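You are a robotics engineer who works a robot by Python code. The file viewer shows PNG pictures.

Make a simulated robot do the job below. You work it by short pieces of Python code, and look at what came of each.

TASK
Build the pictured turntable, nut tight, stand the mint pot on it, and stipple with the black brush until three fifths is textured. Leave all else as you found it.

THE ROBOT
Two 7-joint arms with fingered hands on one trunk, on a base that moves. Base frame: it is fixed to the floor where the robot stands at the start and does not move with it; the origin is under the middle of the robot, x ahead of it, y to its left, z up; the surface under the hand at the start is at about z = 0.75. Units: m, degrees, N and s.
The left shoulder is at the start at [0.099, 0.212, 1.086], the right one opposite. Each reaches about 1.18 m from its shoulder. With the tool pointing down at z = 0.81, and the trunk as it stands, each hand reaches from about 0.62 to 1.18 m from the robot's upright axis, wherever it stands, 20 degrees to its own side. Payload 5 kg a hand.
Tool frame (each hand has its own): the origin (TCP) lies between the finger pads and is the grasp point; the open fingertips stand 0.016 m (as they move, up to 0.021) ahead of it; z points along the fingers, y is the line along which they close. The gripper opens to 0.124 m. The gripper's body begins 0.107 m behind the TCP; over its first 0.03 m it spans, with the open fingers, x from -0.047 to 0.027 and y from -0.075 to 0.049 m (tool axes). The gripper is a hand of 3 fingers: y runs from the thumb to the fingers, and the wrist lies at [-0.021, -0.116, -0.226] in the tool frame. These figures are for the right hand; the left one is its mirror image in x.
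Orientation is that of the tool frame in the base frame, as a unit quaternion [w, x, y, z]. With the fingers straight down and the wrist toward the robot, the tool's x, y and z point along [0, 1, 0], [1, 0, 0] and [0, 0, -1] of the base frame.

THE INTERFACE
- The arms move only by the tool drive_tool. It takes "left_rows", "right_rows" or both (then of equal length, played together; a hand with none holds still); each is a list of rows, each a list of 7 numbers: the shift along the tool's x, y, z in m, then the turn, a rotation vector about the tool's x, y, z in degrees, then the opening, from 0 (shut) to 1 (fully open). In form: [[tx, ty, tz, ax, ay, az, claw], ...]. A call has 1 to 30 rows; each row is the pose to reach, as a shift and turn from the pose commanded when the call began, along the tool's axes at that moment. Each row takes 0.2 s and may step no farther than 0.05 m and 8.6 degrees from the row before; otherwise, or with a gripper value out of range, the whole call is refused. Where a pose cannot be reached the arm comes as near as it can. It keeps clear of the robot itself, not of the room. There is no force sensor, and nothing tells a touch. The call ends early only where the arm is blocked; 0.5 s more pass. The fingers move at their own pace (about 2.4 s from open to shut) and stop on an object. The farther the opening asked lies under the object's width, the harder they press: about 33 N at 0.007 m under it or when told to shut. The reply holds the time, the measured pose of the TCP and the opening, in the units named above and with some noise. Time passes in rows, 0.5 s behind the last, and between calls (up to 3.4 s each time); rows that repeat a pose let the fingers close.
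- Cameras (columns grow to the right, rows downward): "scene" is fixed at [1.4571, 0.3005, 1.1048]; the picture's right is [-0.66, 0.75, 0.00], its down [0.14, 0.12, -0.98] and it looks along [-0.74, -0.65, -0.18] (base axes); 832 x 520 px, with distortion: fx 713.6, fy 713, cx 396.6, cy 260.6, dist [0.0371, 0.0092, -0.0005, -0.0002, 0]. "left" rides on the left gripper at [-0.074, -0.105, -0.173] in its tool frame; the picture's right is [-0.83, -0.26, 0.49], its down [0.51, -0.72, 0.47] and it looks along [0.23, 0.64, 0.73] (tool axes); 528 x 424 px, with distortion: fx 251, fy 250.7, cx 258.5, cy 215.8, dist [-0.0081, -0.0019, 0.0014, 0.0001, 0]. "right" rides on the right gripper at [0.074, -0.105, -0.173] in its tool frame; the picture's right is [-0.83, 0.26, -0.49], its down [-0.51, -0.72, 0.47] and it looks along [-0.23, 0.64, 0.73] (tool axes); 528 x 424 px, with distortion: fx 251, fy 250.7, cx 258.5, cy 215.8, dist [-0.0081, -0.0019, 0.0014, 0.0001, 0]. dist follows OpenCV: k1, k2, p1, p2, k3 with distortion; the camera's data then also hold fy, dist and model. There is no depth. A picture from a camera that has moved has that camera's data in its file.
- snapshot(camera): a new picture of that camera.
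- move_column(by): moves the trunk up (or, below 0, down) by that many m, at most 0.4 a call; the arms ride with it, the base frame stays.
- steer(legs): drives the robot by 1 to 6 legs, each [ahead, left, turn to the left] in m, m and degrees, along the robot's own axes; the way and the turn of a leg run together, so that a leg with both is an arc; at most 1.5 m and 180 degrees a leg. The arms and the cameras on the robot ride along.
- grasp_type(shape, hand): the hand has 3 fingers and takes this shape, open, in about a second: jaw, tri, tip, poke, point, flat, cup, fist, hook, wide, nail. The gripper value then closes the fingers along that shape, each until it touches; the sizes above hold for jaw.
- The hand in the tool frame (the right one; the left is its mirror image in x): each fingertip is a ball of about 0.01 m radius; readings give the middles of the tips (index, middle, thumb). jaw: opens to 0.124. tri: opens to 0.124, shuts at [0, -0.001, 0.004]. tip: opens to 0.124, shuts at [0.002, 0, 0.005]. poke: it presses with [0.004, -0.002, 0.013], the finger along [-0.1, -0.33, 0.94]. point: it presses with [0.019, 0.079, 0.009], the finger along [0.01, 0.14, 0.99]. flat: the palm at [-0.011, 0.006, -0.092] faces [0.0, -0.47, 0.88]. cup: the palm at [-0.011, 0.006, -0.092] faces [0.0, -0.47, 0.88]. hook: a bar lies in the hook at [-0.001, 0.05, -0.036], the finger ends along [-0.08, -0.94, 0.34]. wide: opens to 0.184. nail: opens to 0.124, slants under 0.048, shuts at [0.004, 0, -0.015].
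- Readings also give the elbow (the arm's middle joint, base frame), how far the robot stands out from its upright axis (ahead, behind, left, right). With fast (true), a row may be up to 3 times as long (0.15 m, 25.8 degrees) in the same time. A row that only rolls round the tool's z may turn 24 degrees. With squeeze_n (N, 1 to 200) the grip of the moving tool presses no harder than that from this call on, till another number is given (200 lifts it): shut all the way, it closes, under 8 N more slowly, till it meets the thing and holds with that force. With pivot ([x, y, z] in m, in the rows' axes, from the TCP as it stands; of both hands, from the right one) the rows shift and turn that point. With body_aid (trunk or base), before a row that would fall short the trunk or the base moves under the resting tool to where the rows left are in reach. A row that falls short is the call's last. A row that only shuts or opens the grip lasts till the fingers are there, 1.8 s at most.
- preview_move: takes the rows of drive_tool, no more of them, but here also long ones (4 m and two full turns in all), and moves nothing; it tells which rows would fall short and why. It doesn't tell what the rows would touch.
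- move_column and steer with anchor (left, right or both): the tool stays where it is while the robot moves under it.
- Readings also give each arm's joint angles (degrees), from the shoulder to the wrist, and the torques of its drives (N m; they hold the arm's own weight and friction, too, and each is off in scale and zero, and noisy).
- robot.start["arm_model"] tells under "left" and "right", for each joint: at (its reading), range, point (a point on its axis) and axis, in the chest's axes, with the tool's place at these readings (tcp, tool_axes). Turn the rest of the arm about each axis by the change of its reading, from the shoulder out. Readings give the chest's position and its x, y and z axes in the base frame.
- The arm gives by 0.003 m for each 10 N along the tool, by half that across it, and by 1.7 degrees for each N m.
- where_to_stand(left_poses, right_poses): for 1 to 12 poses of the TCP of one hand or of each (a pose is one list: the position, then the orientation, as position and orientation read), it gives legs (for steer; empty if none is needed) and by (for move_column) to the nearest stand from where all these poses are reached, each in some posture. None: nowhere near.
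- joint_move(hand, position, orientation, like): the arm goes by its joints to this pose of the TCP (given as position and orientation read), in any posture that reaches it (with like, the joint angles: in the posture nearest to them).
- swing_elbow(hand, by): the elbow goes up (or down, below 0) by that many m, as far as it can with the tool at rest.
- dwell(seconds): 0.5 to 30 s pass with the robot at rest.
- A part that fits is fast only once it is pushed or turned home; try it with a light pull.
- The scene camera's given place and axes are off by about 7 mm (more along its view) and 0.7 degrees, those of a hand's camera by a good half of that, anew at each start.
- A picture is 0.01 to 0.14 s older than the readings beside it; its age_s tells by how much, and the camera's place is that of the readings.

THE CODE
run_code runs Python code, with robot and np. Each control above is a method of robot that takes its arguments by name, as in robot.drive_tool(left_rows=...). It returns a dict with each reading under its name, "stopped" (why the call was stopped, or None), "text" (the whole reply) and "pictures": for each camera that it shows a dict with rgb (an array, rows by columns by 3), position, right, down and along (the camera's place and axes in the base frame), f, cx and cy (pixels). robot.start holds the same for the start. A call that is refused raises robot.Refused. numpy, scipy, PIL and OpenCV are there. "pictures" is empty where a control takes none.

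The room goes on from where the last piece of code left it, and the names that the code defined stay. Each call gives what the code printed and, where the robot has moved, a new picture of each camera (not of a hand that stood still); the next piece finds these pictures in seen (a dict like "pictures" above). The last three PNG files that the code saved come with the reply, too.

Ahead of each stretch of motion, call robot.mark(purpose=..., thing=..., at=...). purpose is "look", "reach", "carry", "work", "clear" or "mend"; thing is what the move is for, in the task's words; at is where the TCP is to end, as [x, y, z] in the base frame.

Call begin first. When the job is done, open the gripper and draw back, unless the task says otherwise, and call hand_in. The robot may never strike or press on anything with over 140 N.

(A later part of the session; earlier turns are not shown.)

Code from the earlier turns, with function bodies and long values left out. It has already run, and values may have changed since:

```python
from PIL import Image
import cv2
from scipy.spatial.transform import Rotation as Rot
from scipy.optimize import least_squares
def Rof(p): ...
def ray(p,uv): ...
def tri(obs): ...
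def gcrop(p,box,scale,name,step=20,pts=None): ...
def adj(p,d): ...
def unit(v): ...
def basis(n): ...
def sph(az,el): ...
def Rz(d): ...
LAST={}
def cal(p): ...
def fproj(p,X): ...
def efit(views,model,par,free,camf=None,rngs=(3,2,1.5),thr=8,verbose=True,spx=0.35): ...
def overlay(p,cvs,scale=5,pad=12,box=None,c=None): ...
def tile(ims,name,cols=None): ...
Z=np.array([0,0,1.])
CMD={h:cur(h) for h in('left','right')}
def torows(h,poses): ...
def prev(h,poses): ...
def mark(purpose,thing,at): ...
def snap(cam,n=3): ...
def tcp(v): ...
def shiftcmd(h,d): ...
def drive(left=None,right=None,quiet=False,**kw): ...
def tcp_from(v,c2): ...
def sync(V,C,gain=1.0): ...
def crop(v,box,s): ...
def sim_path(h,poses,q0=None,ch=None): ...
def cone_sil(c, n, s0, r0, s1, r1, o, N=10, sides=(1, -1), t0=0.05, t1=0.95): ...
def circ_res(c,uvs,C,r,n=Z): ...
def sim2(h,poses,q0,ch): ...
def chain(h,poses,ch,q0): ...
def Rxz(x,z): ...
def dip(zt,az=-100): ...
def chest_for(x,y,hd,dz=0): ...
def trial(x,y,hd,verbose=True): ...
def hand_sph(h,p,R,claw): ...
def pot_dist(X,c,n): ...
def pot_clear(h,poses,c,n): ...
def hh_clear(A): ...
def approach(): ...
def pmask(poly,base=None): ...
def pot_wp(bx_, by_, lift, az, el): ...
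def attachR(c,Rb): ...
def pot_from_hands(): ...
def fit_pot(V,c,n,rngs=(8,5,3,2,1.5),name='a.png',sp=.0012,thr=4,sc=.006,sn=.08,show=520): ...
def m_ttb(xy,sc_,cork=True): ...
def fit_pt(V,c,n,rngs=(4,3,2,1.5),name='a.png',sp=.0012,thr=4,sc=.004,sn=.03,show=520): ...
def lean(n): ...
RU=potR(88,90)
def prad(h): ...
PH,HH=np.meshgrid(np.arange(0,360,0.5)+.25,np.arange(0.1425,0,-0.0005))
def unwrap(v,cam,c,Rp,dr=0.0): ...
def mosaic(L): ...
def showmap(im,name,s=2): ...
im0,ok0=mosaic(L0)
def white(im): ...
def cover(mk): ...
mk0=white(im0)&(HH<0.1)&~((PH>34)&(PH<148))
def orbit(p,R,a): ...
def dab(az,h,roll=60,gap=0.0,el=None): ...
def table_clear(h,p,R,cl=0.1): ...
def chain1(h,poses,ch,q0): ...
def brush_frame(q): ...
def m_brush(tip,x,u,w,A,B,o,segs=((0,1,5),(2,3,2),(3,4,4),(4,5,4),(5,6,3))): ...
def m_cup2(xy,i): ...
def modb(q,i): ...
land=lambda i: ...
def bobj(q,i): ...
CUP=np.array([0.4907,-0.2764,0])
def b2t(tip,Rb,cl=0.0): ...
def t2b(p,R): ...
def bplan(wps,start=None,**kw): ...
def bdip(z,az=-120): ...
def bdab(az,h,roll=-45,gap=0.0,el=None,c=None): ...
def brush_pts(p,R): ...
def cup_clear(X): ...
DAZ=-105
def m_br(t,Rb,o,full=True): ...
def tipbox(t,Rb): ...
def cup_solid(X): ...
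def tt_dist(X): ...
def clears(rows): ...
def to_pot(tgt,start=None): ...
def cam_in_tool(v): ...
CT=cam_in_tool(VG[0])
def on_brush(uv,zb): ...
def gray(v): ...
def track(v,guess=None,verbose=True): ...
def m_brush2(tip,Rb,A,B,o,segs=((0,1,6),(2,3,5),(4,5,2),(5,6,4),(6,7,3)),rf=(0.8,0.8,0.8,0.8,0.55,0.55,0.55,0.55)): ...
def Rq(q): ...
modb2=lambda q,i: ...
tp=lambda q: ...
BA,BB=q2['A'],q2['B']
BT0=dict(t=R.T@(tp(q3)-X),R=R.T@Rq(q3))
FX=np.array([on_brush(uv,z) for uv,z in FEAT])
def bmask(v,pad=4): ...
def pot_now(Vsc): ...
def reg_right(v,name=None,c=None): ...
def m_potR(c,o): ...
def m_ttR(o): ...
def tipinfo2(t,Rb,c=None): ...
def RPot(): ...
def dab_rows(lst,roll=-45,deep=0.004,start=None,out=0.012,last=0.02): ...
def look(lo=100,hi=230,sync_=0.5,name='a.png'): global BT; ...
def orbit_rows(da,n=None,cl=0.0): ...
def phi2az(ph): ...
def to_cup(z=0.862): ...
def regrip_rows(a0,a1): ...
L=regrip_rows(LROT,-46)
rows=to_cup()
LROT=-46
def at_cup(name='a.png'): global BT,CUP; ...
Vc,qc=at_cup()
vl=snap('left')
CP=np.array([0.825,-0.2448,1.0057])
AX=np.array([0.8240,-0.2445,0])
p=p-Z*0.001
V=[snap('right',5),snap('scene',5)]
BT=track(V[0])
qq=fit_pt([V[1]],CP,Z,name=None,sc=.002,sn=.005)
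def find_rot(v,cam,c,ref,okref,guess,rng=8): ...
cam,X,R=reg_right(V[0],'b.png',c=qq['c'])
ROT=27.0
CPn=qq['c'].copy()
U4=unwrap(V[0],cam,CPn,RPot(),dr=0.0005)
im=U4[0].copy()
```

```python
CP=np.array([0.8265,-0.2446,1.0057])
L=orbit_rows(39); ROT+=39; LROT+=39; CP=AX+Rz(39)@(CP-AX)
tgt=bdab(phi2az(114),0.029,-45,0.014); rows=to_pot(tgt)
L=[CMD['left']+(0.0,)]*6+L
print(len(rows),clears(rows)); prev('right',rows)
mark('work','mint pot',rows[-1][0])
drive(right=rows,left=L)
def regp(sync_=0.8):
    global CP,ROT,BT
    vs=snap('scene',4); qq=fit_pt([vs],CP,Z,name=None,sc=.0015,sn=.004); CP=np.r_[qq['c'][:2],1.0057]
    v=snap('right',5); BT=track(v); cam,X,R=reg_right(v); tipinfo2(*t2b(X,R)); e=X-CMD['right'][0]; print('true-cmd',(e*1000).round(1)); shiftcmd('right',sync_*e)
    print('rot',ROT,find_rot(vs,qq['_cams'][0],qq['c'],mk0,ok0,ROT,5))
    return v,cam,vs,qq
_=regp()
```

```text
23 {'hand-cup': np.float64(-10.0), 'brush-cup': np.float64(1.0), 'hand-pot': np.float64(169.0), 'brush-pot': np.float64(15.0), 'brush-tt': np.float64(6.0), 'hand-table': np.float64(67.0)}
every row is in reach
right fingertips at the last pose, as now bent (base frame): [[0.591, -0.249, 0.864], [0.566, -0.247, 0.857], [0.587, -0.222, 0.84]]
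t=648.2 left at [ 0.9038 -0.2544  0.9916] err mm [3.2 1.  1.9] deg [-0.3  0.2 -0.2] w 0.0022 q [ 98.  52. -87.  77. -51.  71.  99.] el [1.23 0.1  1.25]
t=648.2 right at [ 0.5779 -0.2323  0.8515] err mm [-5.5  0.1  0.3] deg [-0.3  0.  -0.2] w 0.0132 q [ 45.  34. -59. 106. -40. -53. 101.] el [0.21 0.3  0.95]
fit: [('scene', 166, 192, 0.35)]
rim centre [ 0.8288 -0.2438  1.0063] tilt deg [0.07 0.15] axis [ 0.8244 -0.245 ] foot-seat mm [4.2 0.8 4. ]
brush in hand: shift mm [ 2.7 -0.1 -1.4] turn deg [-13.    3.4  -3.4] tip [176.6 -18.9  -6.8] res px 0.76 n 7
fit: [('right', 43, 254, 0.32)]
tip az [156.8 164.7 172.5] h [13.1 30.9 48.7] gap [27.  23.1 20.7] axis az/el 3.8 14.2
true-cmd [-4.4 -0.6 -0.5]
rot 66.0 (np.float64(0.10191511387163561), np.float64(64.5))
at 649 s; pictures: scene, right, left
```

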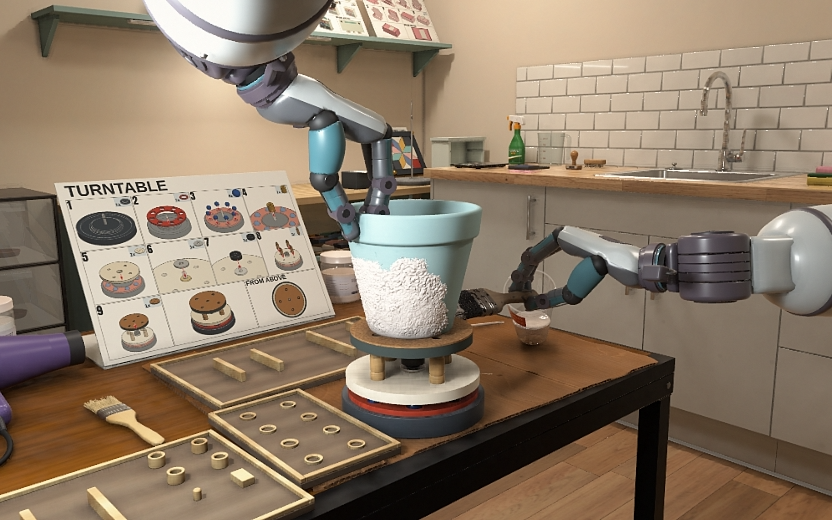

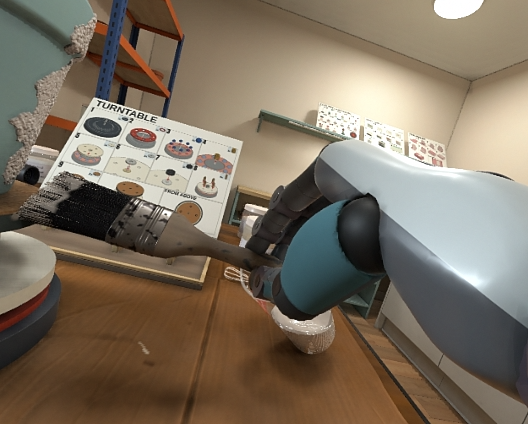

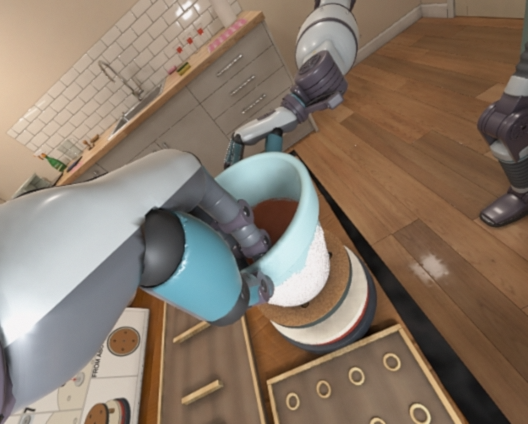

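```python
V=[snap('right',5),snap('scene',6),snap('left',4)]
print(LAST['right_fingertips'],LAST['right_width'],LAST['right_joint torques'])
gcrop(V[1],(450,220,620,360),8,'a.png',step=10)
gcrop(V[0],(200,220,360,370),7,'b.png',step=10)
gcrop(V[0],(0,130,300,330),5,'c.png',step=20)
```

```text
[[0.0117, 0.0165, 0.0056], [-0.0118, 0.0167, 0.0051], [-0.0009, -0.009, 0.0013]] 0.0132 [28.1, 2.21, 9.34, 12.92, -0.8, 2.26, 0.45]
at 649 s; pictures: a.png, b.png, c.png
```

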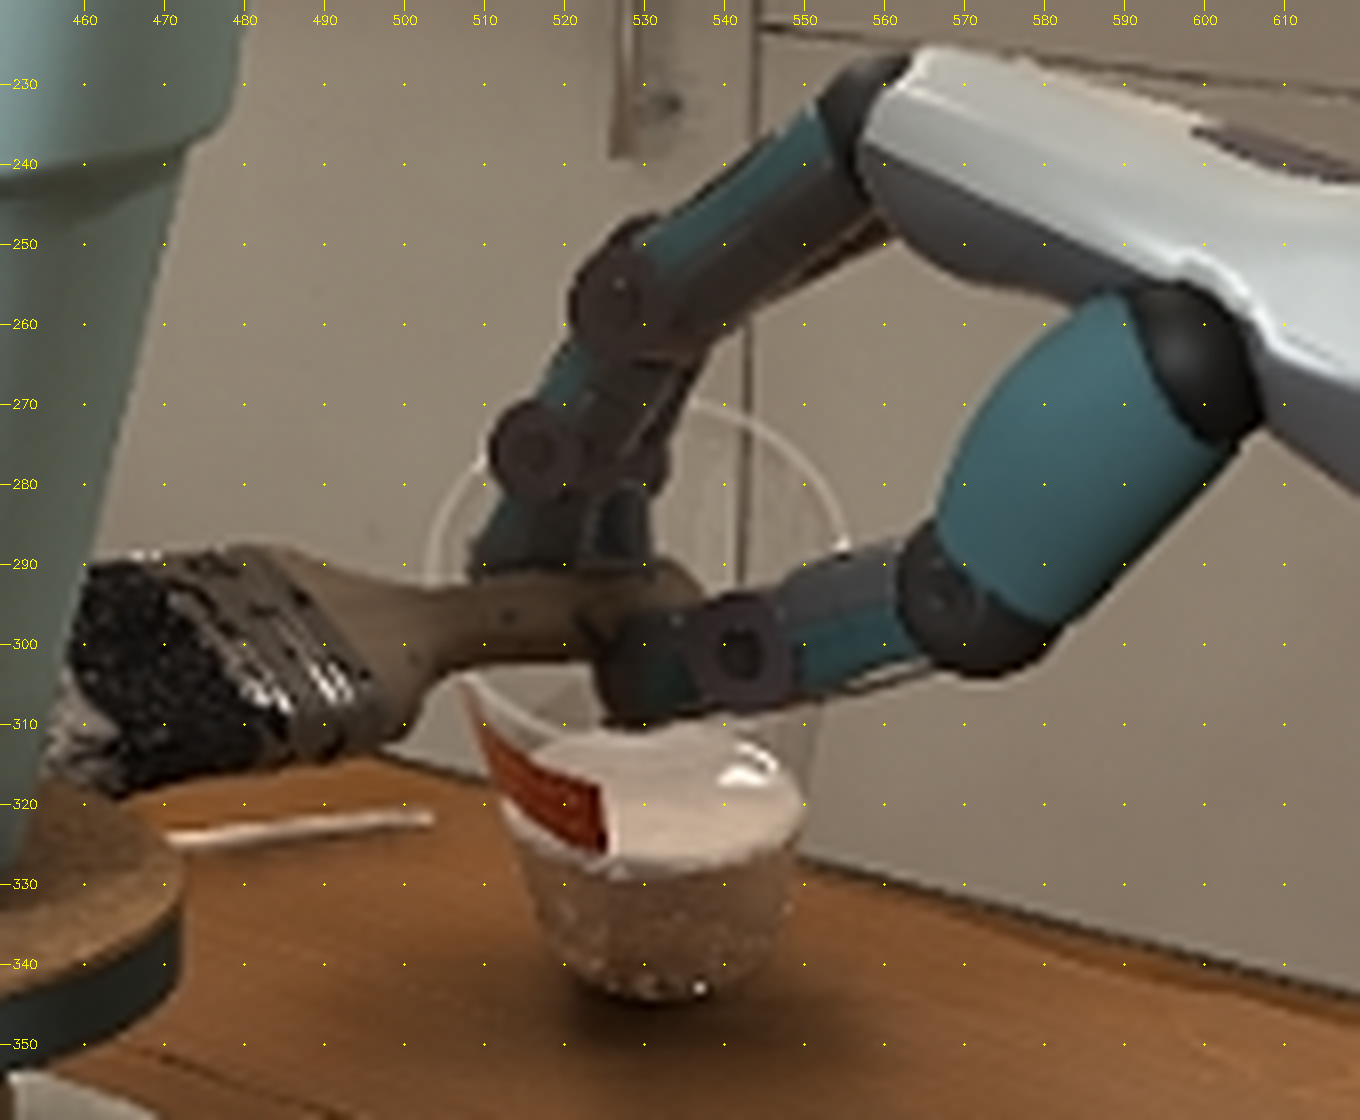

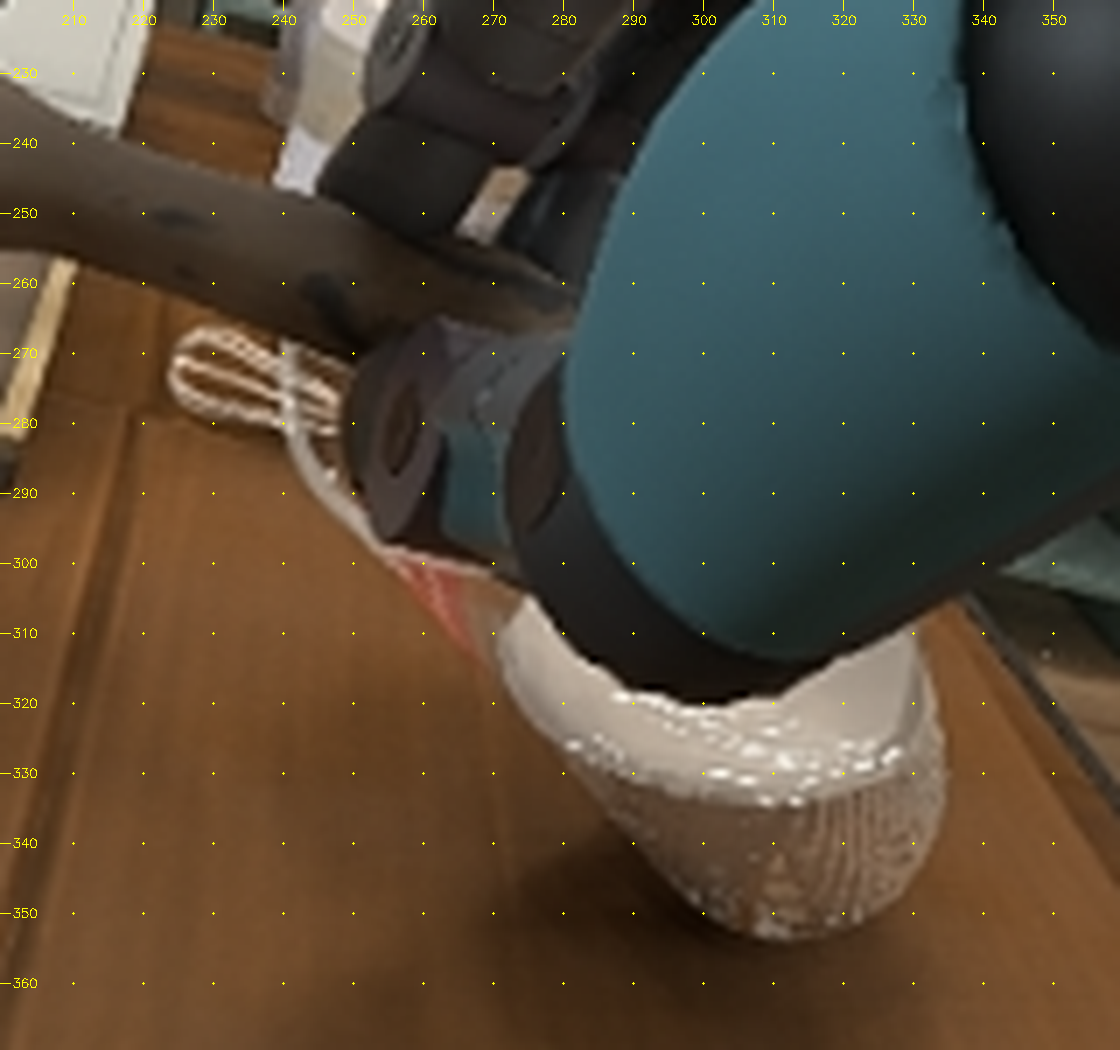

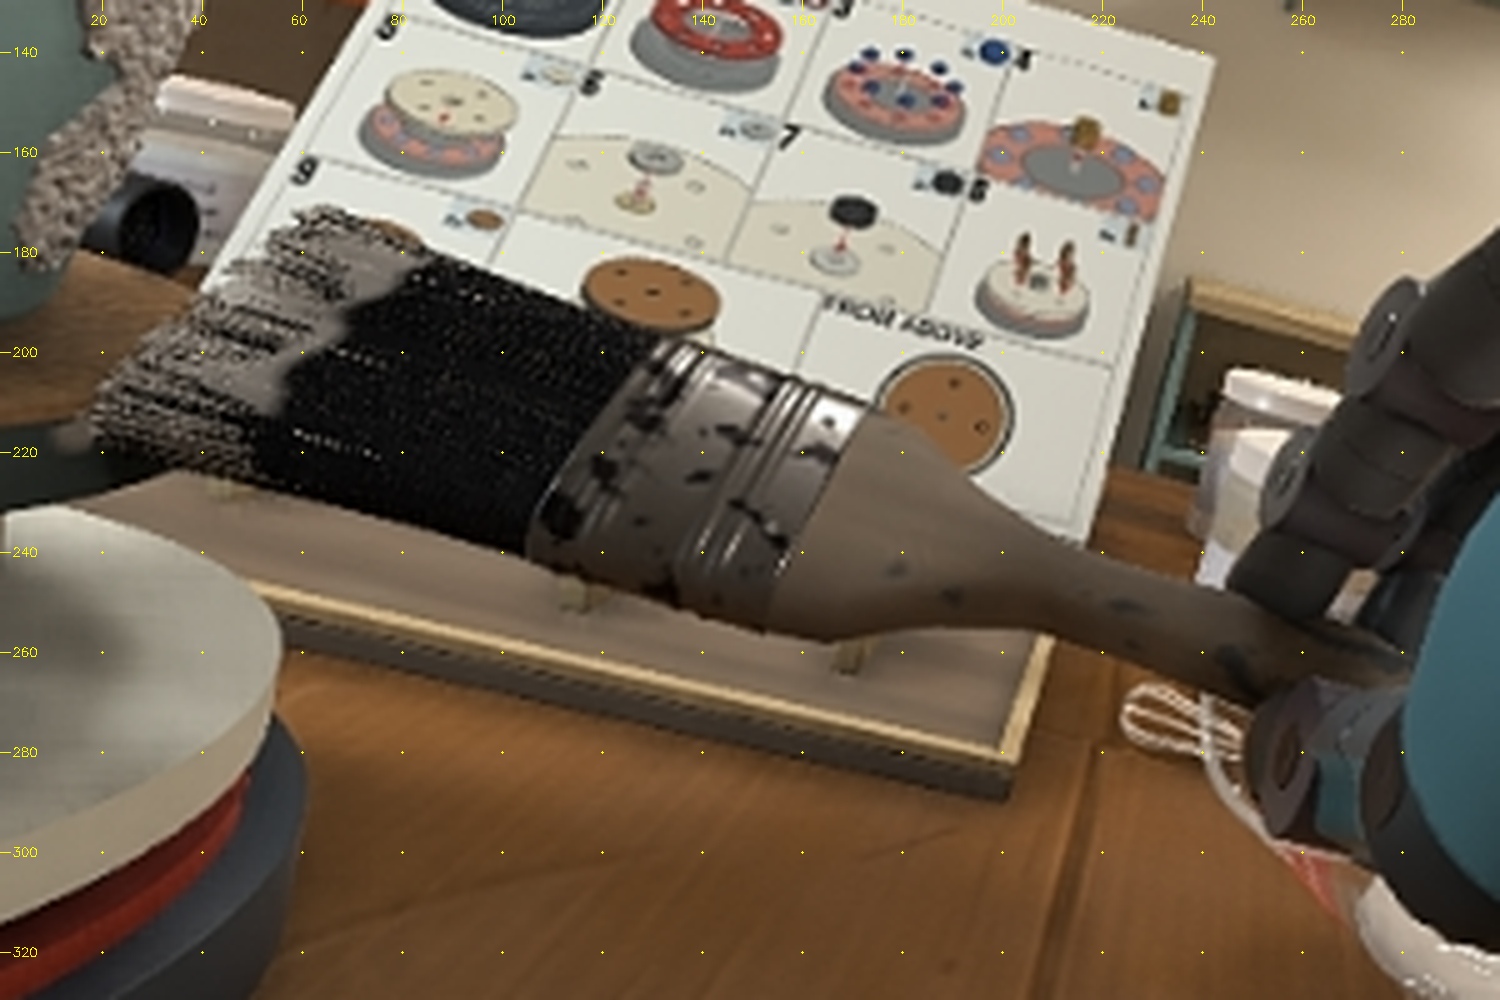

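```python
cs=cal(V[1]); cr=cal(V[0]); print(tcp(V[0])[0],CMD['right'][0])
rimS=[(503.3,290),(505,283),(510,276.5),(536,270),(543,271.8),(550,277),(555,287.5),(508,304),(514,309.5),(519,312)]
rimR=[(240.5,270),(241,280),(244.5,288),(252,296),(257,298.5),(268,300.7)]
botS=[(520,340),(526,343.5),(532,344.5),(540,343)]; botR=[(304,352.5),(312,354),(322,352),(330,345)]
HC=0.8783-0.7545
def f(x):
    n=sph(x[3],90-x[4]); b=x[:3]; r=[]
    r+=circ_res(cs,rimS,b+n*HC,0.0376,n)+circ_res(cr,rimR,b+n*HC,0.0376,n)+circ_res(cs,botS,b,0.0246,n)+circ_res(cr,botR,b,0.0246,n)
    return np.array(r)
s=least_squares(f,[0.505,-0.265,0.77,30,40],x_scale=[.001,.001,.001,1,1],diff_step=1e-4,loss='soft_l1'); print(s.x,s.fun.round(1))
CB_=s.x[:3]; CN=sph(s.x[3],90-s.x[4]); print('lowest',CB_[2]-0.0246*np.sin(np.radians(s.x[4])),'pivot',CB_+0.0246*unit(np.cross(CN,np.cross(CN,Z))),'rim centre',CB_+CN*HC)
def m_cupT(b,n,o): return [('c',b+n*HC,n,0.0376,'all',50),('c',b,n,0.0246,'all',24)]+cone_sil(b,n,0,0.0246,HC,0.0372,o,10)
X,R=tcp(V[0]); T=X+np.array(LAST['right_fingertips'])@R.T
def incup(P,b=None,n=None):
    b=CB_ if b is None else b; n=CN if n is None else n
    dn=unit(np.cross(n,np.cross(n,Z))); e2=np.cross(n,dn); v=np.atleast_2d(P)-b-n*HC; return (np.c_[v@dn,v@e2,v@n]*1000).round(1)
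print('tips (down,side,out of mouth)',incup(T))
tile([overlay(V[1],m_cupT(CB_,CN,cs['position'])+[('s',t,0.01,16) for t in T],8,box=(480,250,580,355),c=cs),overlay(V[0],m_cupT(CB_,CN,cr['position'])+[('s',t,0.01,16) for t in T],5,box=(215,195,365,365),c=cr)],'a.png')
```

```text
[ 0.577  -0.2328  0.8527] [ 0.5799 -0.2329  0.8508]
[ 0.4825 -0.2816  0.7697 26.4443 45.6535] [ 0.3  0.7  0.7  0.4  1.   0.7  0.  -0.1  0.2  0.3  0.2 -0.2 -0.3  0.4  0.4  0.2  0.8  0.2 -0.1 -0.1  0.  -0.1  0.3  0.2]
lowest 0.7521386364089733 pivot [ 0.4979 -0.2739  0.7521] rim centre [ 0.5617 -0.2422  0.8563]
tips (down,side,out of mouth) [[  7.6 -16.6  17.8]
 [ -1.6  -5.4  -0.7]
 [ 22.8   5.8   7.9]]
at 649 s; pictures: a.png
```

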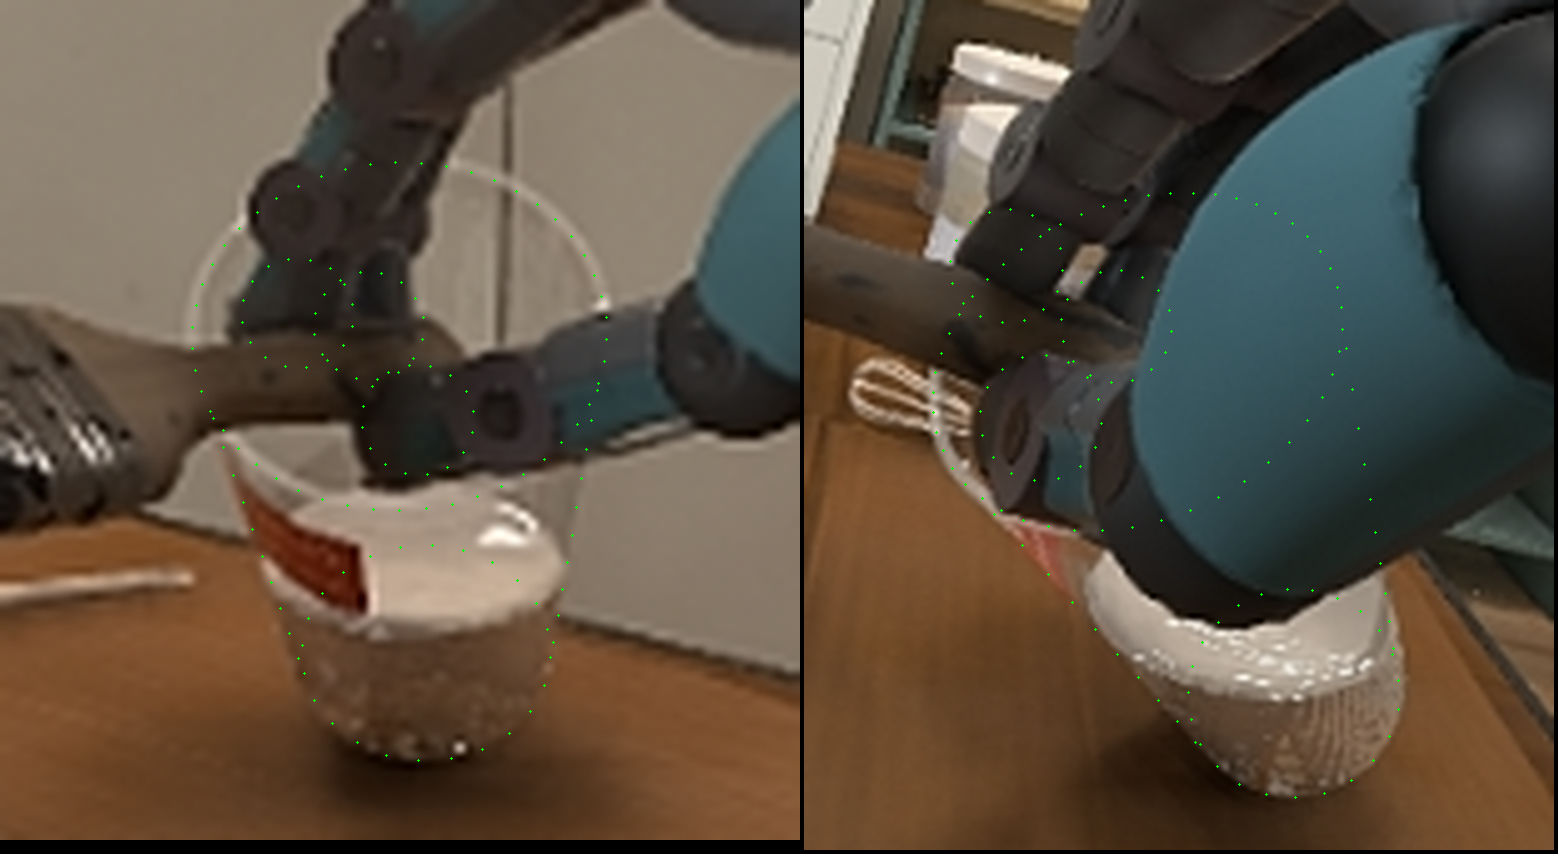

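```python
Xh,Rh=tcp(V[0])
def on_toolx(cam,uv,x):
    o=Rh.T@(cam['position']-Xh); d=Rh.T@ray(cam,uv); return o+d*(x-o[0])/d[0]
J={}
for nm,us,ur in (('iDIP',(516.3,276),(255.7,226)),('iPIP',(527,256.5),(275.5,193.5)),('tIP',(542,301.5),(256.5,280.5)),('tMCP',(567,294.5),(276,287))):
    P,e=tri([(cs,us),(cr,ur)]); J[nm]=Rh.T@(P-Xh); print(nm,(J[nm]*1000).round(1),e)
ft=np.array(LAST['right_fingertips'])
def links():
    L=[]
    for i,dx in((0,0),(1,-0.0235)):
        d=np.r_[ft[0][0]+dx,J['iDIP'][1:]]; p=np.r_[ft[0][0]+dx-0.002,J['iPIP'][1:]]; L+=[(('index','middle')[i]+' distal',ft[i],d,0.0097),(('index','middle')[i]+' mid',d,p,0.0105)]
    d=np.r_[ft[2][0],J['tIP'][1:]]; p=np.r_[ft[2][0]-0.002,J['tMCP'][1:]]; L+=[('thumb distal',ft[2],d,0.0098),('thumb mid',d,p,0.011),('handle',np.array([0.04,0,0.004]),np.array([-0.026,0.005,0.004]),0.007)]
    return L
PIV=CB_+0.0246*unit(np.cross(CN,np.cross(CN,Z))); AXC=unit(np.cross(Z,CN)); TH=np.degrees(np.arccos(CN[2]))
def cup_at(dth):
    Rr=Rot.from_rotvec(AXC*np.radians(dth)).as_matrix(); return PIV+Rr@(CB_-PIV),Rr@CN
def gaps(b,n,X,R):
    out={}
    for nm,a,c,r in links():
        P=X+(a+np.linspace(0,1,12)[:,None]*(c-a))@R.T; v=P-b; s_=v@n; rr=np.linalg.norm(v-np.outer(s_,n),axis=1); sc_=np.minimum(s_,HC); rw=0.0246+(0.0376-0.0246)*sc_/HC
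        d=np.hypot(rr-rw,s_-sc_)-r-0.0008; k=d.argmin(); out[nm]=(round(d[k]*1000,1),incup(P[k],b,n)[0].round().tolist())
    return out
for dth in(-8,-4,-2,0,2,4,8,12,16,24): 
    g=gaps(*cup_at(dth),Xh,Rh); k=sorted(g,key=lambda a:g[a][0])[:2]; print(dth,[(a,g[a]) for a in k])
```

```text
iDIP [22.5 27.  -8.6] [array([0. , 0.2]), array([ 0.1, -0.3])]
iPIP [ 26.5  38.6 -40.6] [array([ 0.1, -0.6]), array([-0.5,  1. ])]
tIP [ 10.8 -23.5 -17.7] [array([-0. , -0.1]), array([-0. ,  0.2])]
tMCP [ 14.1 -40.6 -55.9] [array([0.1, 0.4]), array([ 0.2, -1.1])]
-8 [('thumb distal', (np.float64(-2.7), [41.0, 6.0, 7.0])), ('handle', (np.float64(1.5), [31.0, -2.0, 7.0]))]
-4 [('thumb distal', (np.float64(-1.4), [32.0, 6.0, 8.0])), ('thumb mid', (np.float64(7.5), [38.0, 27.0, 17.0]))]
-2 [('thumb distal', (np.float64(1.7), [28.0, 10.0, 10.0])), ('thumb mid', (np.float64(6.5), [33.0, 27.0, 18.0]))]
0 [('thumb distal', (np.float64(4.3), [25.0, 15.0, 12.0])), ('thumb mid', (np.float64(6.0), [28.0, 27.0, 18.0]))]
2 [('middle mid', (np.float64(4.5), [-29.0, 5.0, 13.0])), ('thumb distal', (np.float64(6.2), [21.0, 19.0, 14.0]))]
4 [('middle mid', (np.float64(0.4), [-31.0, 4.0, 10.0])), ('middle distal', (np.float64(3.5), [-25.0, -1.0, 5.0]))]
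8 [('middle mid', (np.float64(-7.9), [-36.0, 0.0, 3.0])), ('middle distal', (np.float64(-6.1), [-34.0, -1.0, 2.0]))]
12 [('middle distal', (np.float64(-10.0), [-36.0, -3.0, -5.0])), ('middle mid', (np.float64(-6.5), [-42.0, -1.0, -3.0]))]
16 [('middle distal', (np.float64(-10.5), [-36.0, -5.0, -12.0])), ('index distal', (np.float64(-2.4), [-31.0, -17.0, 8.0]))]
24 [('thumb distal', (np.float64(-7.4), [-30.0, 17.0, 2.0])), ('handle', (np.float64(-6.3), [-38.0, -5.0, -4.0]))]
at 649 s; pictures: none, as the robot has not moved
```

```python
man=[(152-7.5,217.5),(139,225),(162,219.5),(156,237.5),(112,234),(179,243.5),(190,248.5),(225,250.5),(246.5,263.5)]; idx=[1,2,3,5,6,7,8,9,10]
piv=np.array([0,0,0.0035])
def pose6(x): Rr=Rot.from_rotvec(x[3:]).as_matrix(); return piv+x[:3]+Rr@(BT0['t']-piv),Rr@BT0['R']
def f(x):
    t,R=pose6(x); return np.r_[(fproj(CT,t+FX[idx]@R.T)-np.array(man)).ravel()/0.7,x[:3]/0.004,x[3:]/0.25]
s=least_squares(f,np.zeros(6),x_scale=[.001]*3+[.01]*3,loss='soft_l1'); print((s.x[:3]*1000).round(1),np.degrees(s.x[3:]).round(1),(s.fun[:-6]*.7).round(1))
Cc=[cr,cs]; V[0]['mask']=pmask([[(244,240),(270,185),(330,135),(528,160),(528,424),(260,345),(246,300),(246,268),(262,262),(262,256)]])
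m=np.zeros((520,832),np.uint8); m[:,:463]=1; m[:,509:]=1; V[1]['mask']=m
def bw_(x): t,R=pose6(x); return Xh+Rh@t,Rh@R
q5=efit(V[:2],lambda q,i:m_brush2(*bw_(q['x']),BA,BB,Cc[i]['position']),dict(x=s.x,dv=np.zeros((2,6))),dict(x=[.001,.003,.003,.15,.08,.05],dv=[[1e-5]*6,[.001]*3+[.0003]*3]),camf=lambda q,i:adj(Cc[i],q['dv'][i]),rngs=(4,2.5,1.5),thr=5)
x=q5['x']; print((x[:3]*1000).round(1),np.degrees(x[3:]).round(1),q5['_sd']['x']); t,Rb=bw_(x); tipinfo2(t,Rb); print('to cork',tt_dist(np.array([t+Rb[:,1]*a for a in(-.023,0,.023)])))
tT,RT=pose6(x); print('handle axis at fingers (tool)',[((tT-RT[:,0]*s_)*1000).round(1) for s_ in(0.163,0.175,0.187,0.205)])
tile([overlay(v,m_brush2(t,Rb,BA,BB,c['position']),780,pad=25,c=c) for v,c in zip(V[:2],q5['_cams'])],'a.png')
```

```text
[ 0.6  1.8 -1.9] [ 5.  -9.6 -4.3] [-0.5 -0.5 -0.  -0.   0.2  0.6 -2.9 -1.5 14.1 -0.   0.1  0.5 -0.   0.9 -0.   0.3  0.1 -0.7]
fit: [('right', 56, 80, 0.13), ('scene', 34, 80, 0.36)]
[ 0.8  2.6 -3.2] [ 10.5 -10.7  -3.8] [0.0009 0.0012 0.0022 0.0339 0.0243 0.0155]
tip az [169.9 182.7 194.6] h [-4.6  7.4 19.4] gap [27.3 25.7 27.8] axis az/el 355.8 4.8
to cork [0.     0.0108 0.0242]
handle axis at fingers (tool) [array([12.9,  1.7,  1.3]), array([ 1.1,  3.2, -0.7]), array([-10.6,   4.7,  -2.7]), array([-28.2,   6.9,  -5.8])]
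at 649 s; pictures: a.png
```

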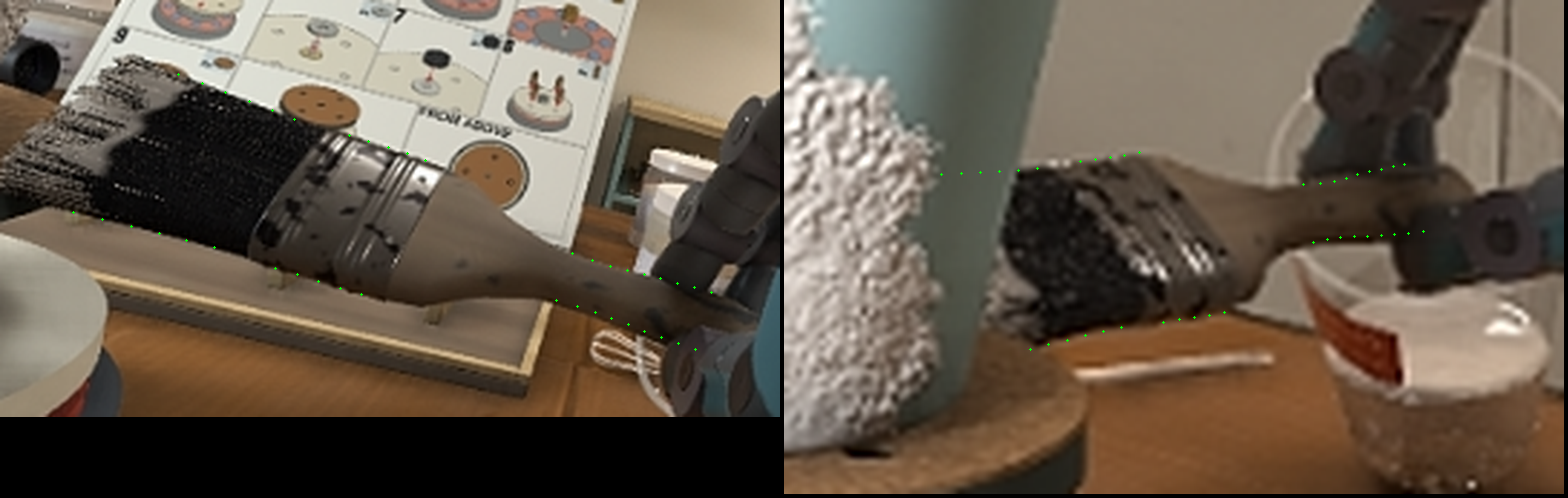

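```python
PV_=np.array([PIV[0],PIV[1],0.7545]); X0=Xh-np.array([0.001,0,0]); R0_=CMD['right'][1]
def right_up(a):
    Rr=Rot.from_rotvec(-AXC*np.radians(a)).as_matrix(); return (PV_+Rr@(X0-PV_),Rr@R0_,0.0)
allr=[right_up(a) for a in np.arange(0,47,3)]
for k,(q_,e,m,pts) in enumerate(sim_path('right',allr)):
    if k%3==0: print(allr[k][0].round(3),q_.round(),round(e,4),round(m),pts[3].round(2),pts[5].round(2))
pv=robot.preview_move(right_rows=torows('right',allr))['text']; print(pv); assert 'every row' in pv
mark('mend','paste cup',allr[-1][0])
drive(right=[right_up(a) for a in(0,1.5,3.5,6,9,12,15,18,20)])
V=[snap('right',4),snap('scene',5)]; print(LAST['right_fingertips'],LAST['right_width'])
b,n=cup_at(-20); cs=cal(V[1]); cr=cal(V[0])
tile([overlay(V[1],m_cupT(b,n,cs['position']),7,box=(480,230,590,355),c=cs),overlay(V[0],m_cupT(b,n,cr['position']),5,box=(215,195,365,365),c=cr)],'a.png')
```

```text
[ 0.576 -0.233  0.853] [ 45.  35. -59. 106. -40. -53. 101.] 0.0 38 [0.21 0.3  0.95] [0.54 0.01 0.92]
[ 0.561 -0.24   0.865] [ 46.  37. -56. 107. -31. -51. 103.] 0.0 37 [0.19 0.3  0.97] [ 0.52 -0.    0.95]
[ 0.545 -0.248  0.875] [ 46.  39. -54. 108. -22. -48. 106.] 0.0 36 [0.18 0.29 0.98] [ 0.49 -0.02  0.97]
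[ 0.527 -0.257  0.882] [ 48.  41. -53. 107. -13. -44. 108.] 0.0 37 [0.16 0.29 0.99] [ 0.46 -0.03  0.98]
[ 0.509 -0.266  0.886] [ 49.  43. -52. 105.  -3. -40. 111.] 0.0 39 [0.15 0.29 1.01] [ 0.43 -0.05  0.99]
[ 0.491 -0.275  0.886] [ 50.  45. -52. 102.   7. -35. 112.] 0.0 42 [0.13 0.29 1.02] [ 0.39 -0.07  0.99]
every row is in reach
right fingertips at the last pose, as now bent (base frame): [[0.494, -0.293, 0.896], [0.48, -0.288, 0.876], [0.498, -0.266, 0.885]]
t=651.7 right at [ 0.5405 -0.2477  0.8792] err mm [-0.7  2.5  2.3] deg [-0.3  0.  -0.1] w 0.0128 q [ 47.  40. -54. 108. -20. -47. 107.] el [0.17 0.29 0.98]
[[0.0117, 0.0165, 0.0056], [-0.0127, 0.0131, 0.0035], [0.0013, -0.012, 0.0018]] 0.0128
at 652 s; pictures: scene, right, a.png
```

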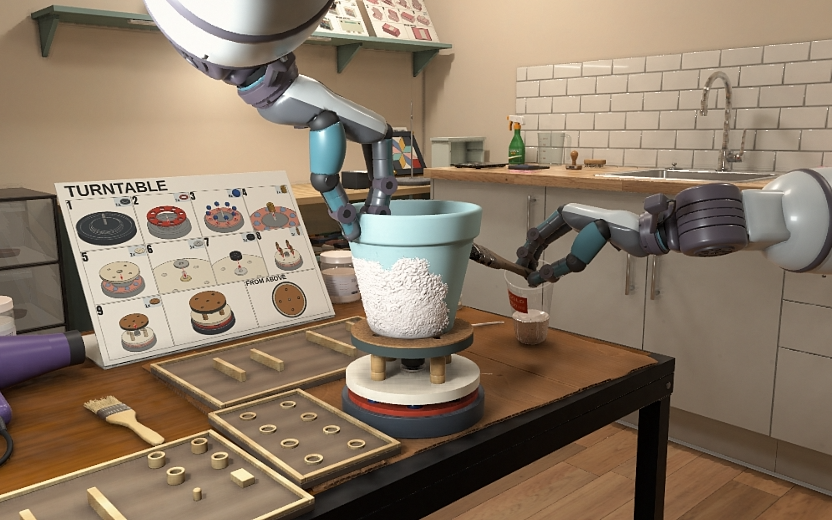

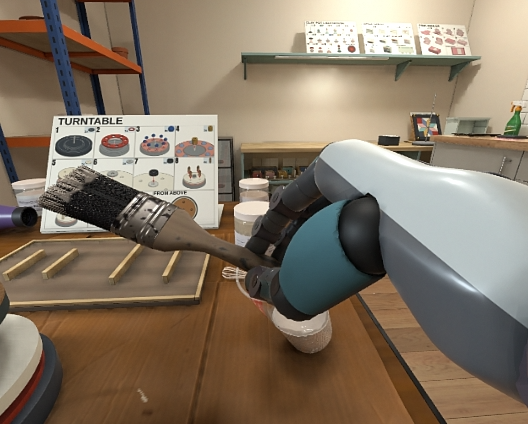

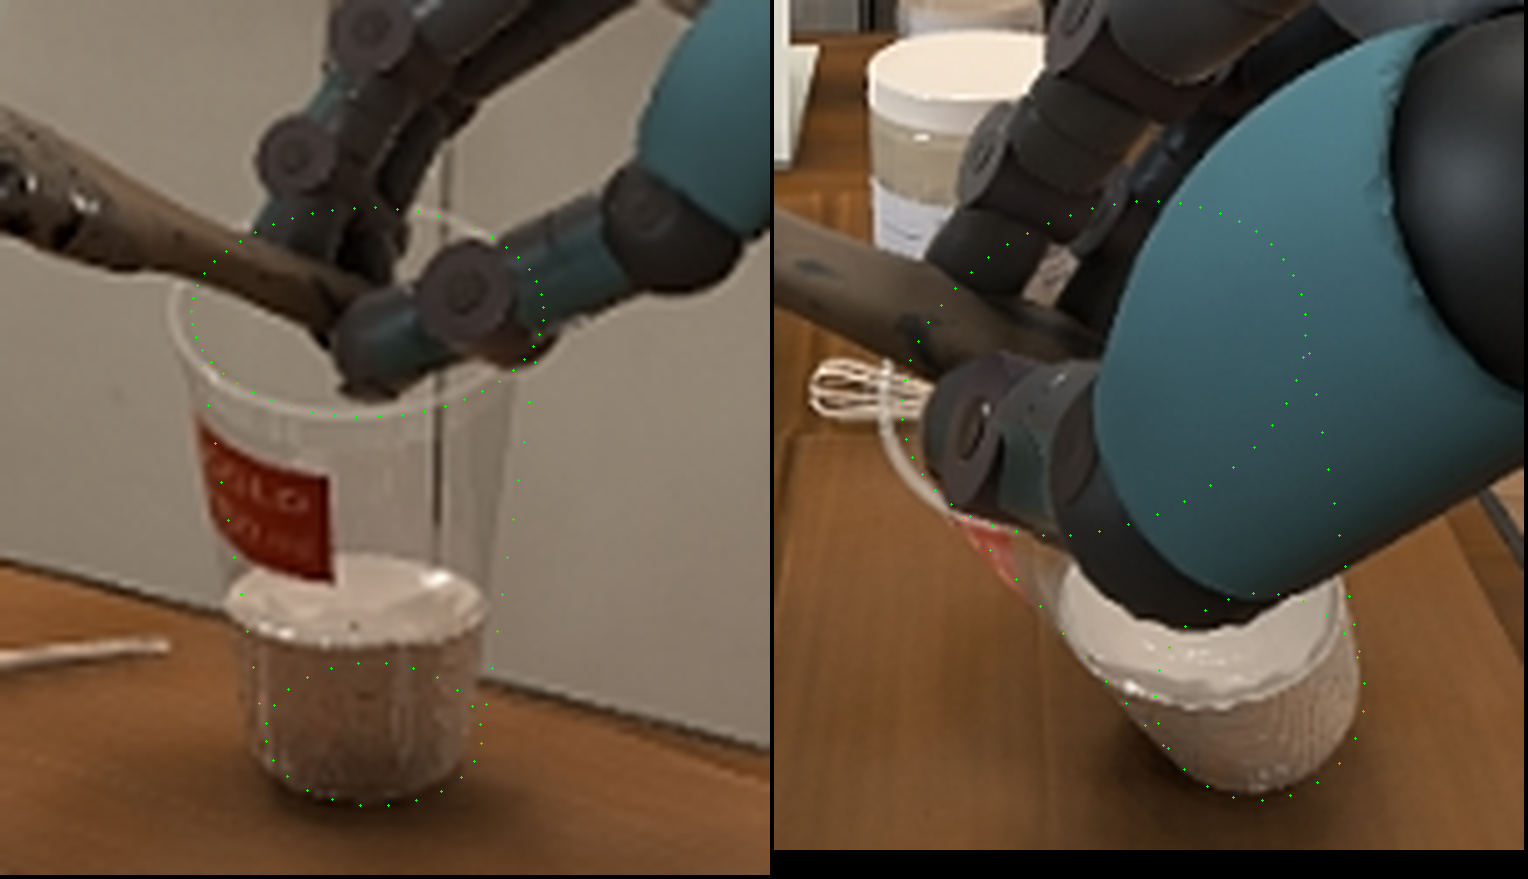

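```python
def fit_cupT(V,b,n,masks,name='a.png'):
    C=[cal(v) for v in V]; e1,e2,n=basis(n)
    for v,m in zip(V,masks): v['mask']=m
    N=lambda q:unit(n+e1*q['t'][0]+e2*q['t'][1])
    def mod(q,i):
        cv=m_cupT(q['b'],N(q),C[i]['position']); cv[0]=('c',cv[0][1],cv[0][2],0.0385,'all',60); cv[1]=('c',cv[1][1],cv[1][2],0.0246,(-70,70),20); return cv
    q=efit(V,mod,dict(b=b,t=[0,0]),dict(b=.004,t=.06),rngs=(5,3,2,1.5),thr=4); q['n']=nn=N(q)
    print('foot',q['b'],'tilt',round(np.degrees(np.arccos(nn[2])),1),'az',round(np.degrees(np.arctan2(nn[1],nn[0])),1))
    tile([overlay(v,mod(q,i),700,pad=15,c=C[i]) for i,v in enumerate(V)],name); return q
mR=pmask([[(238,262),(200,240),(200,220),(244,235),(270,185),(330,135),(528,160),(528,424),(335,304),(300,323),(275,305),(250,298),(243,280)]])
mS=np.zeros((520,832),np.uint8); cv2.fillPoly(mS,[np.array([(480,240),(540,225),(600,225),(600,270),(562,284),(535,287),(524,280),(480,268)],np.int32)],1)
qc=fit_cupT(V,b+np.array([0.002,-0.002,0.001]),unit(n+np.array([0.015,-0.02,0])),[mR,mS])
```

```text
fit: [('right', 49, 120, 0.24), ('scene', 66, 120, 0.25)]
foot [ 0.4796 -0.2852  0.764 ] tilt 26.4 az 24.4
at 652 s; pictures: a.png
```

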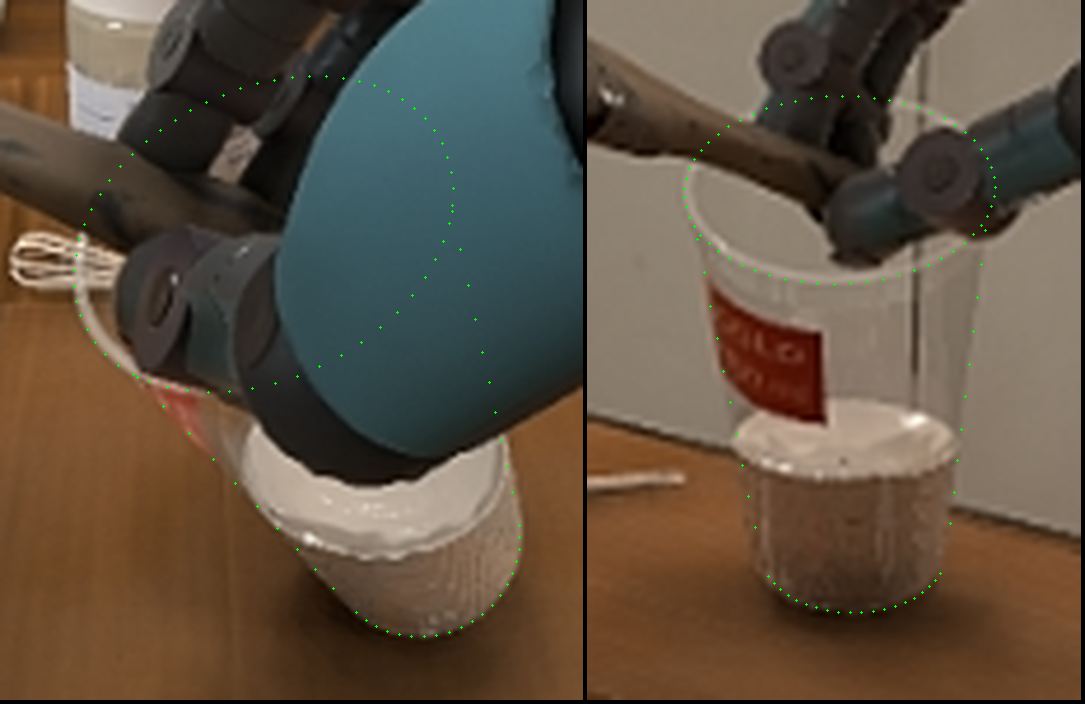

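```python
CB_,CN=qc['b'],qc['n']; PIV=CB_+0.0246*unit(np.cross(CN,np.cross(CN,Z))); AXC=unit(np.cross(Z,CN)); PV_=np.array([PIV[0],PIV[1],0.7545]); X0,R0_=CMD['right']
rows=[right_up(a) for a in(2,5,8.5,12,15.5,19,22,24.5,26)]; rows=[(p+Z*0.003*(i+1)/9,R,c) for i,(p,R,c) in enumerate(rows)]
drive(right=rows)
V=[snap('right',4),snap('scene',5)]; print(LAST['right_fingertips'],LAST['right_width'])
b,n=cup_at(-26.3); print(b,n); cs=cal(V[1]); cr=cal(V[0])
tile([overlay(V[1],m_cupT(b,n,cs['position']),6,box=(470,205,590,355),c=cs),overlay(V[0],m_cupT(b,n,cr['position']),5,box=(195,195,365,365),c=cr)],'a.png')
```

```text
t=654.8 right at [ 0.4893 -0.2724  0.8896] err mm [1.5 2.  0.8] deg [ 0.1 -0.   0.1] w 0.0129 q [ 50.  46. -51. 103.   6. -34. 114.] el [0.13 0.3  1.02]
[[0.0117, 0.0165, 0.0056], [-0.0128, 0.0139, 0.0043], [0.0013, -0.012, 0.0018]] 0.0129
[ 0.4772 -0.2862  0.7531] [0.001  0.0005 1.    ]
at 655 s; pictures: scene, right, a.png
```

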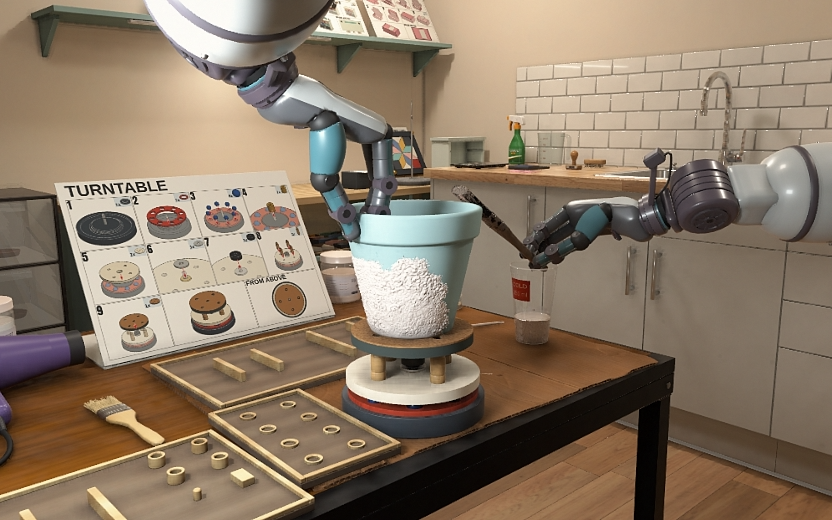

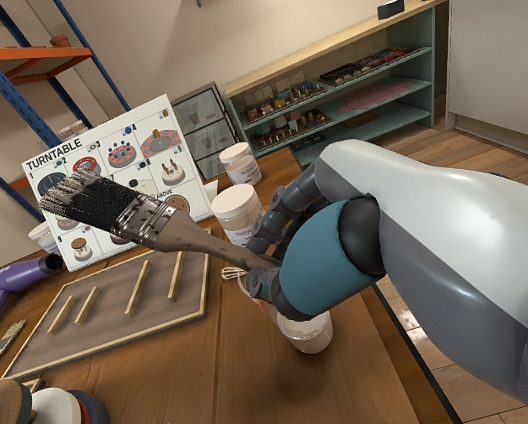

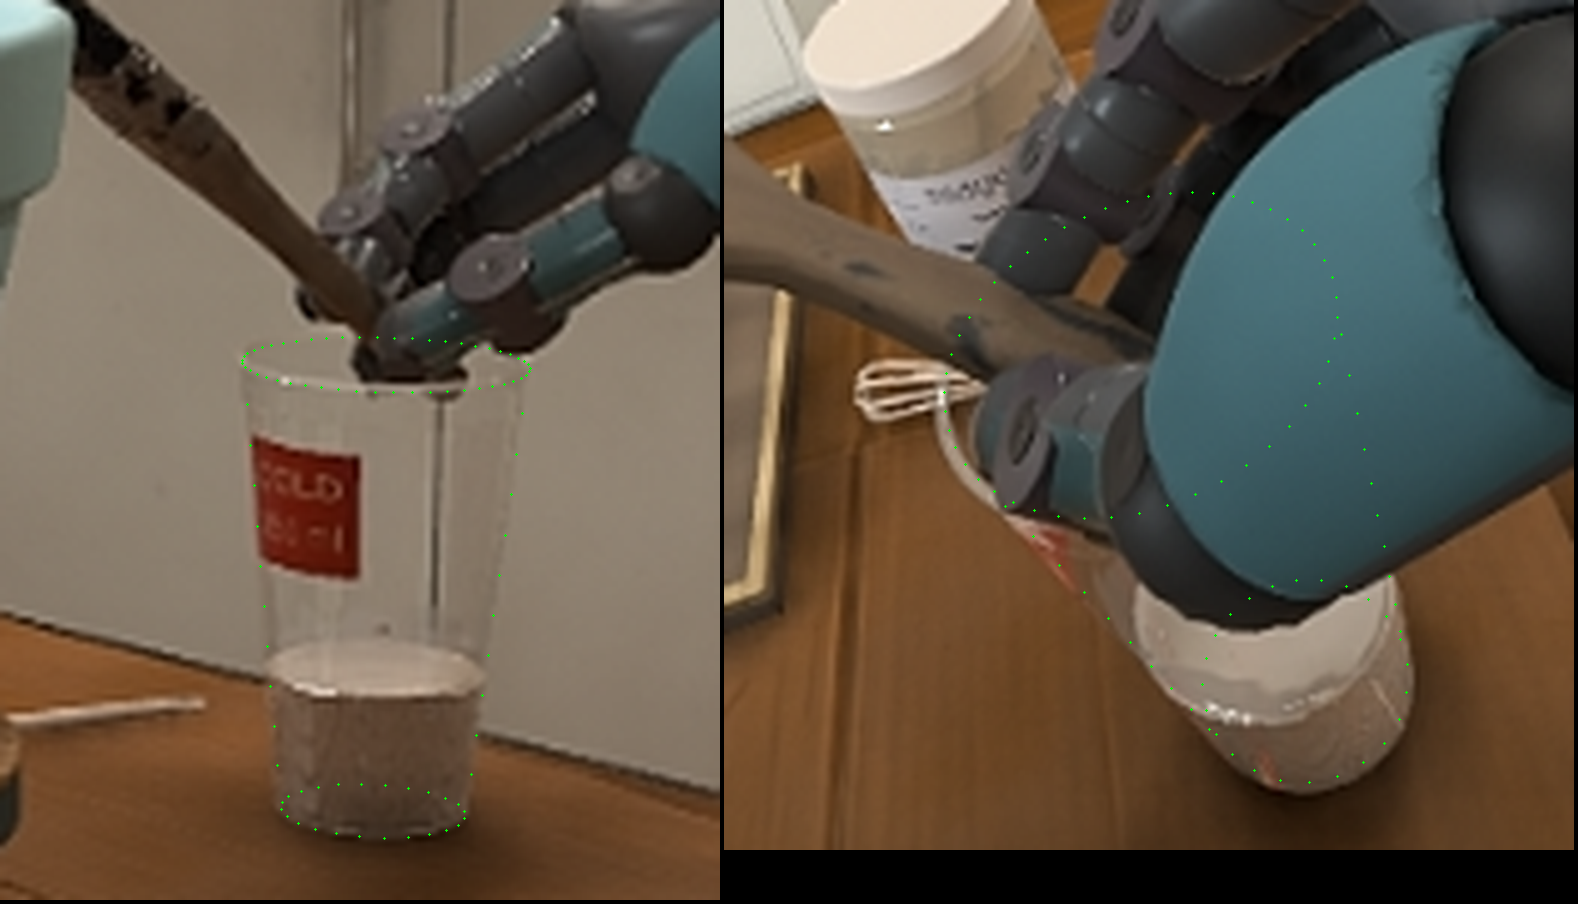

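```python
CUP0=np.array([0.4905,-0.2765,0])
def fit_brush(V,x0,maskS=None,name='a.png',rngs=(5,3,2,1.5)):
    Xh,Rh=tcp(V[0]); Cc=[cal(v) for v in V]
    V[0]['mask']=pmask([[(244,240),(270,185),(330,135),(528,160),(528,424),(260,345),(246,300),(246,268),(262,262),(262,256)]]); V[1]['mask']=maskS
    def bw_(x): t,R=pose6(x); return Xh+Rh@t,Rh@R
    q=efit(V,lambda q,i:m_brush2(*bw_(q['x']),BA,BB,Cc[i]['position']),dict(x=x0,dv=np.zeros((2,6))),dict(x=[.001,.003,.003,.15,.08,.05],dv=[[1e-5]*6,[.001]*3+[.0003]*3]),camf=lambda q,i:adj(Cc[i],q['dv'][i]),rngs=rngs,thr=5)
    x=q['x']; tT,RT=pose6(x); print((x[:3]*1000).round(1),np.degrees(x[3:]).round(1),'sd',np.degrees(q['_sd']['x'][3:]).round(1),'handle at fingers',[((tT-RT[:,0]*s_)*1000).round(1) for s_ in(0.163,0.175,0.187)])
    t,Rb=bw_(x); tile([overlay(v,m_brush2(t,Rb,BA,BB,c['position'])+[('l',t+Rb[:,1]*.0235,t-Rb[:,1]*.0235,0.0,6)],700,pad=25,c=c) for v,c in zip(V,q['_cams'])],name); return x
m=np.zeros((520,832),np.uint8); m[199:,:484]=1; m[:,523:]=1
xb=fit_brush(V,q5['x'],m)
t_,R_=pose6(xb); B2=track(V[0],dict(t=t_,R=R_))
```

```text
fit: [('right', 54, 80, 0.38), ('scene', 20, 80, 0.35)]
[ 0.8  2.3 -4.6] [11.  -9.8 -3.9] sd [0.9 0.4 0.3] handle at fingers [array([12.9,  1.3, -0.3]), array([ 1.2,  2.8, -2.2]), array([-10.6,   4.3,  -4. ])]
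brush in hand: shift mm [1.9 0.6 0.2] turn deg [ -0.2 -13.3   3.1] tip [172.6   2.8  42.5] res px 0.42 n 11
at 655 s; pictures: a.png
```

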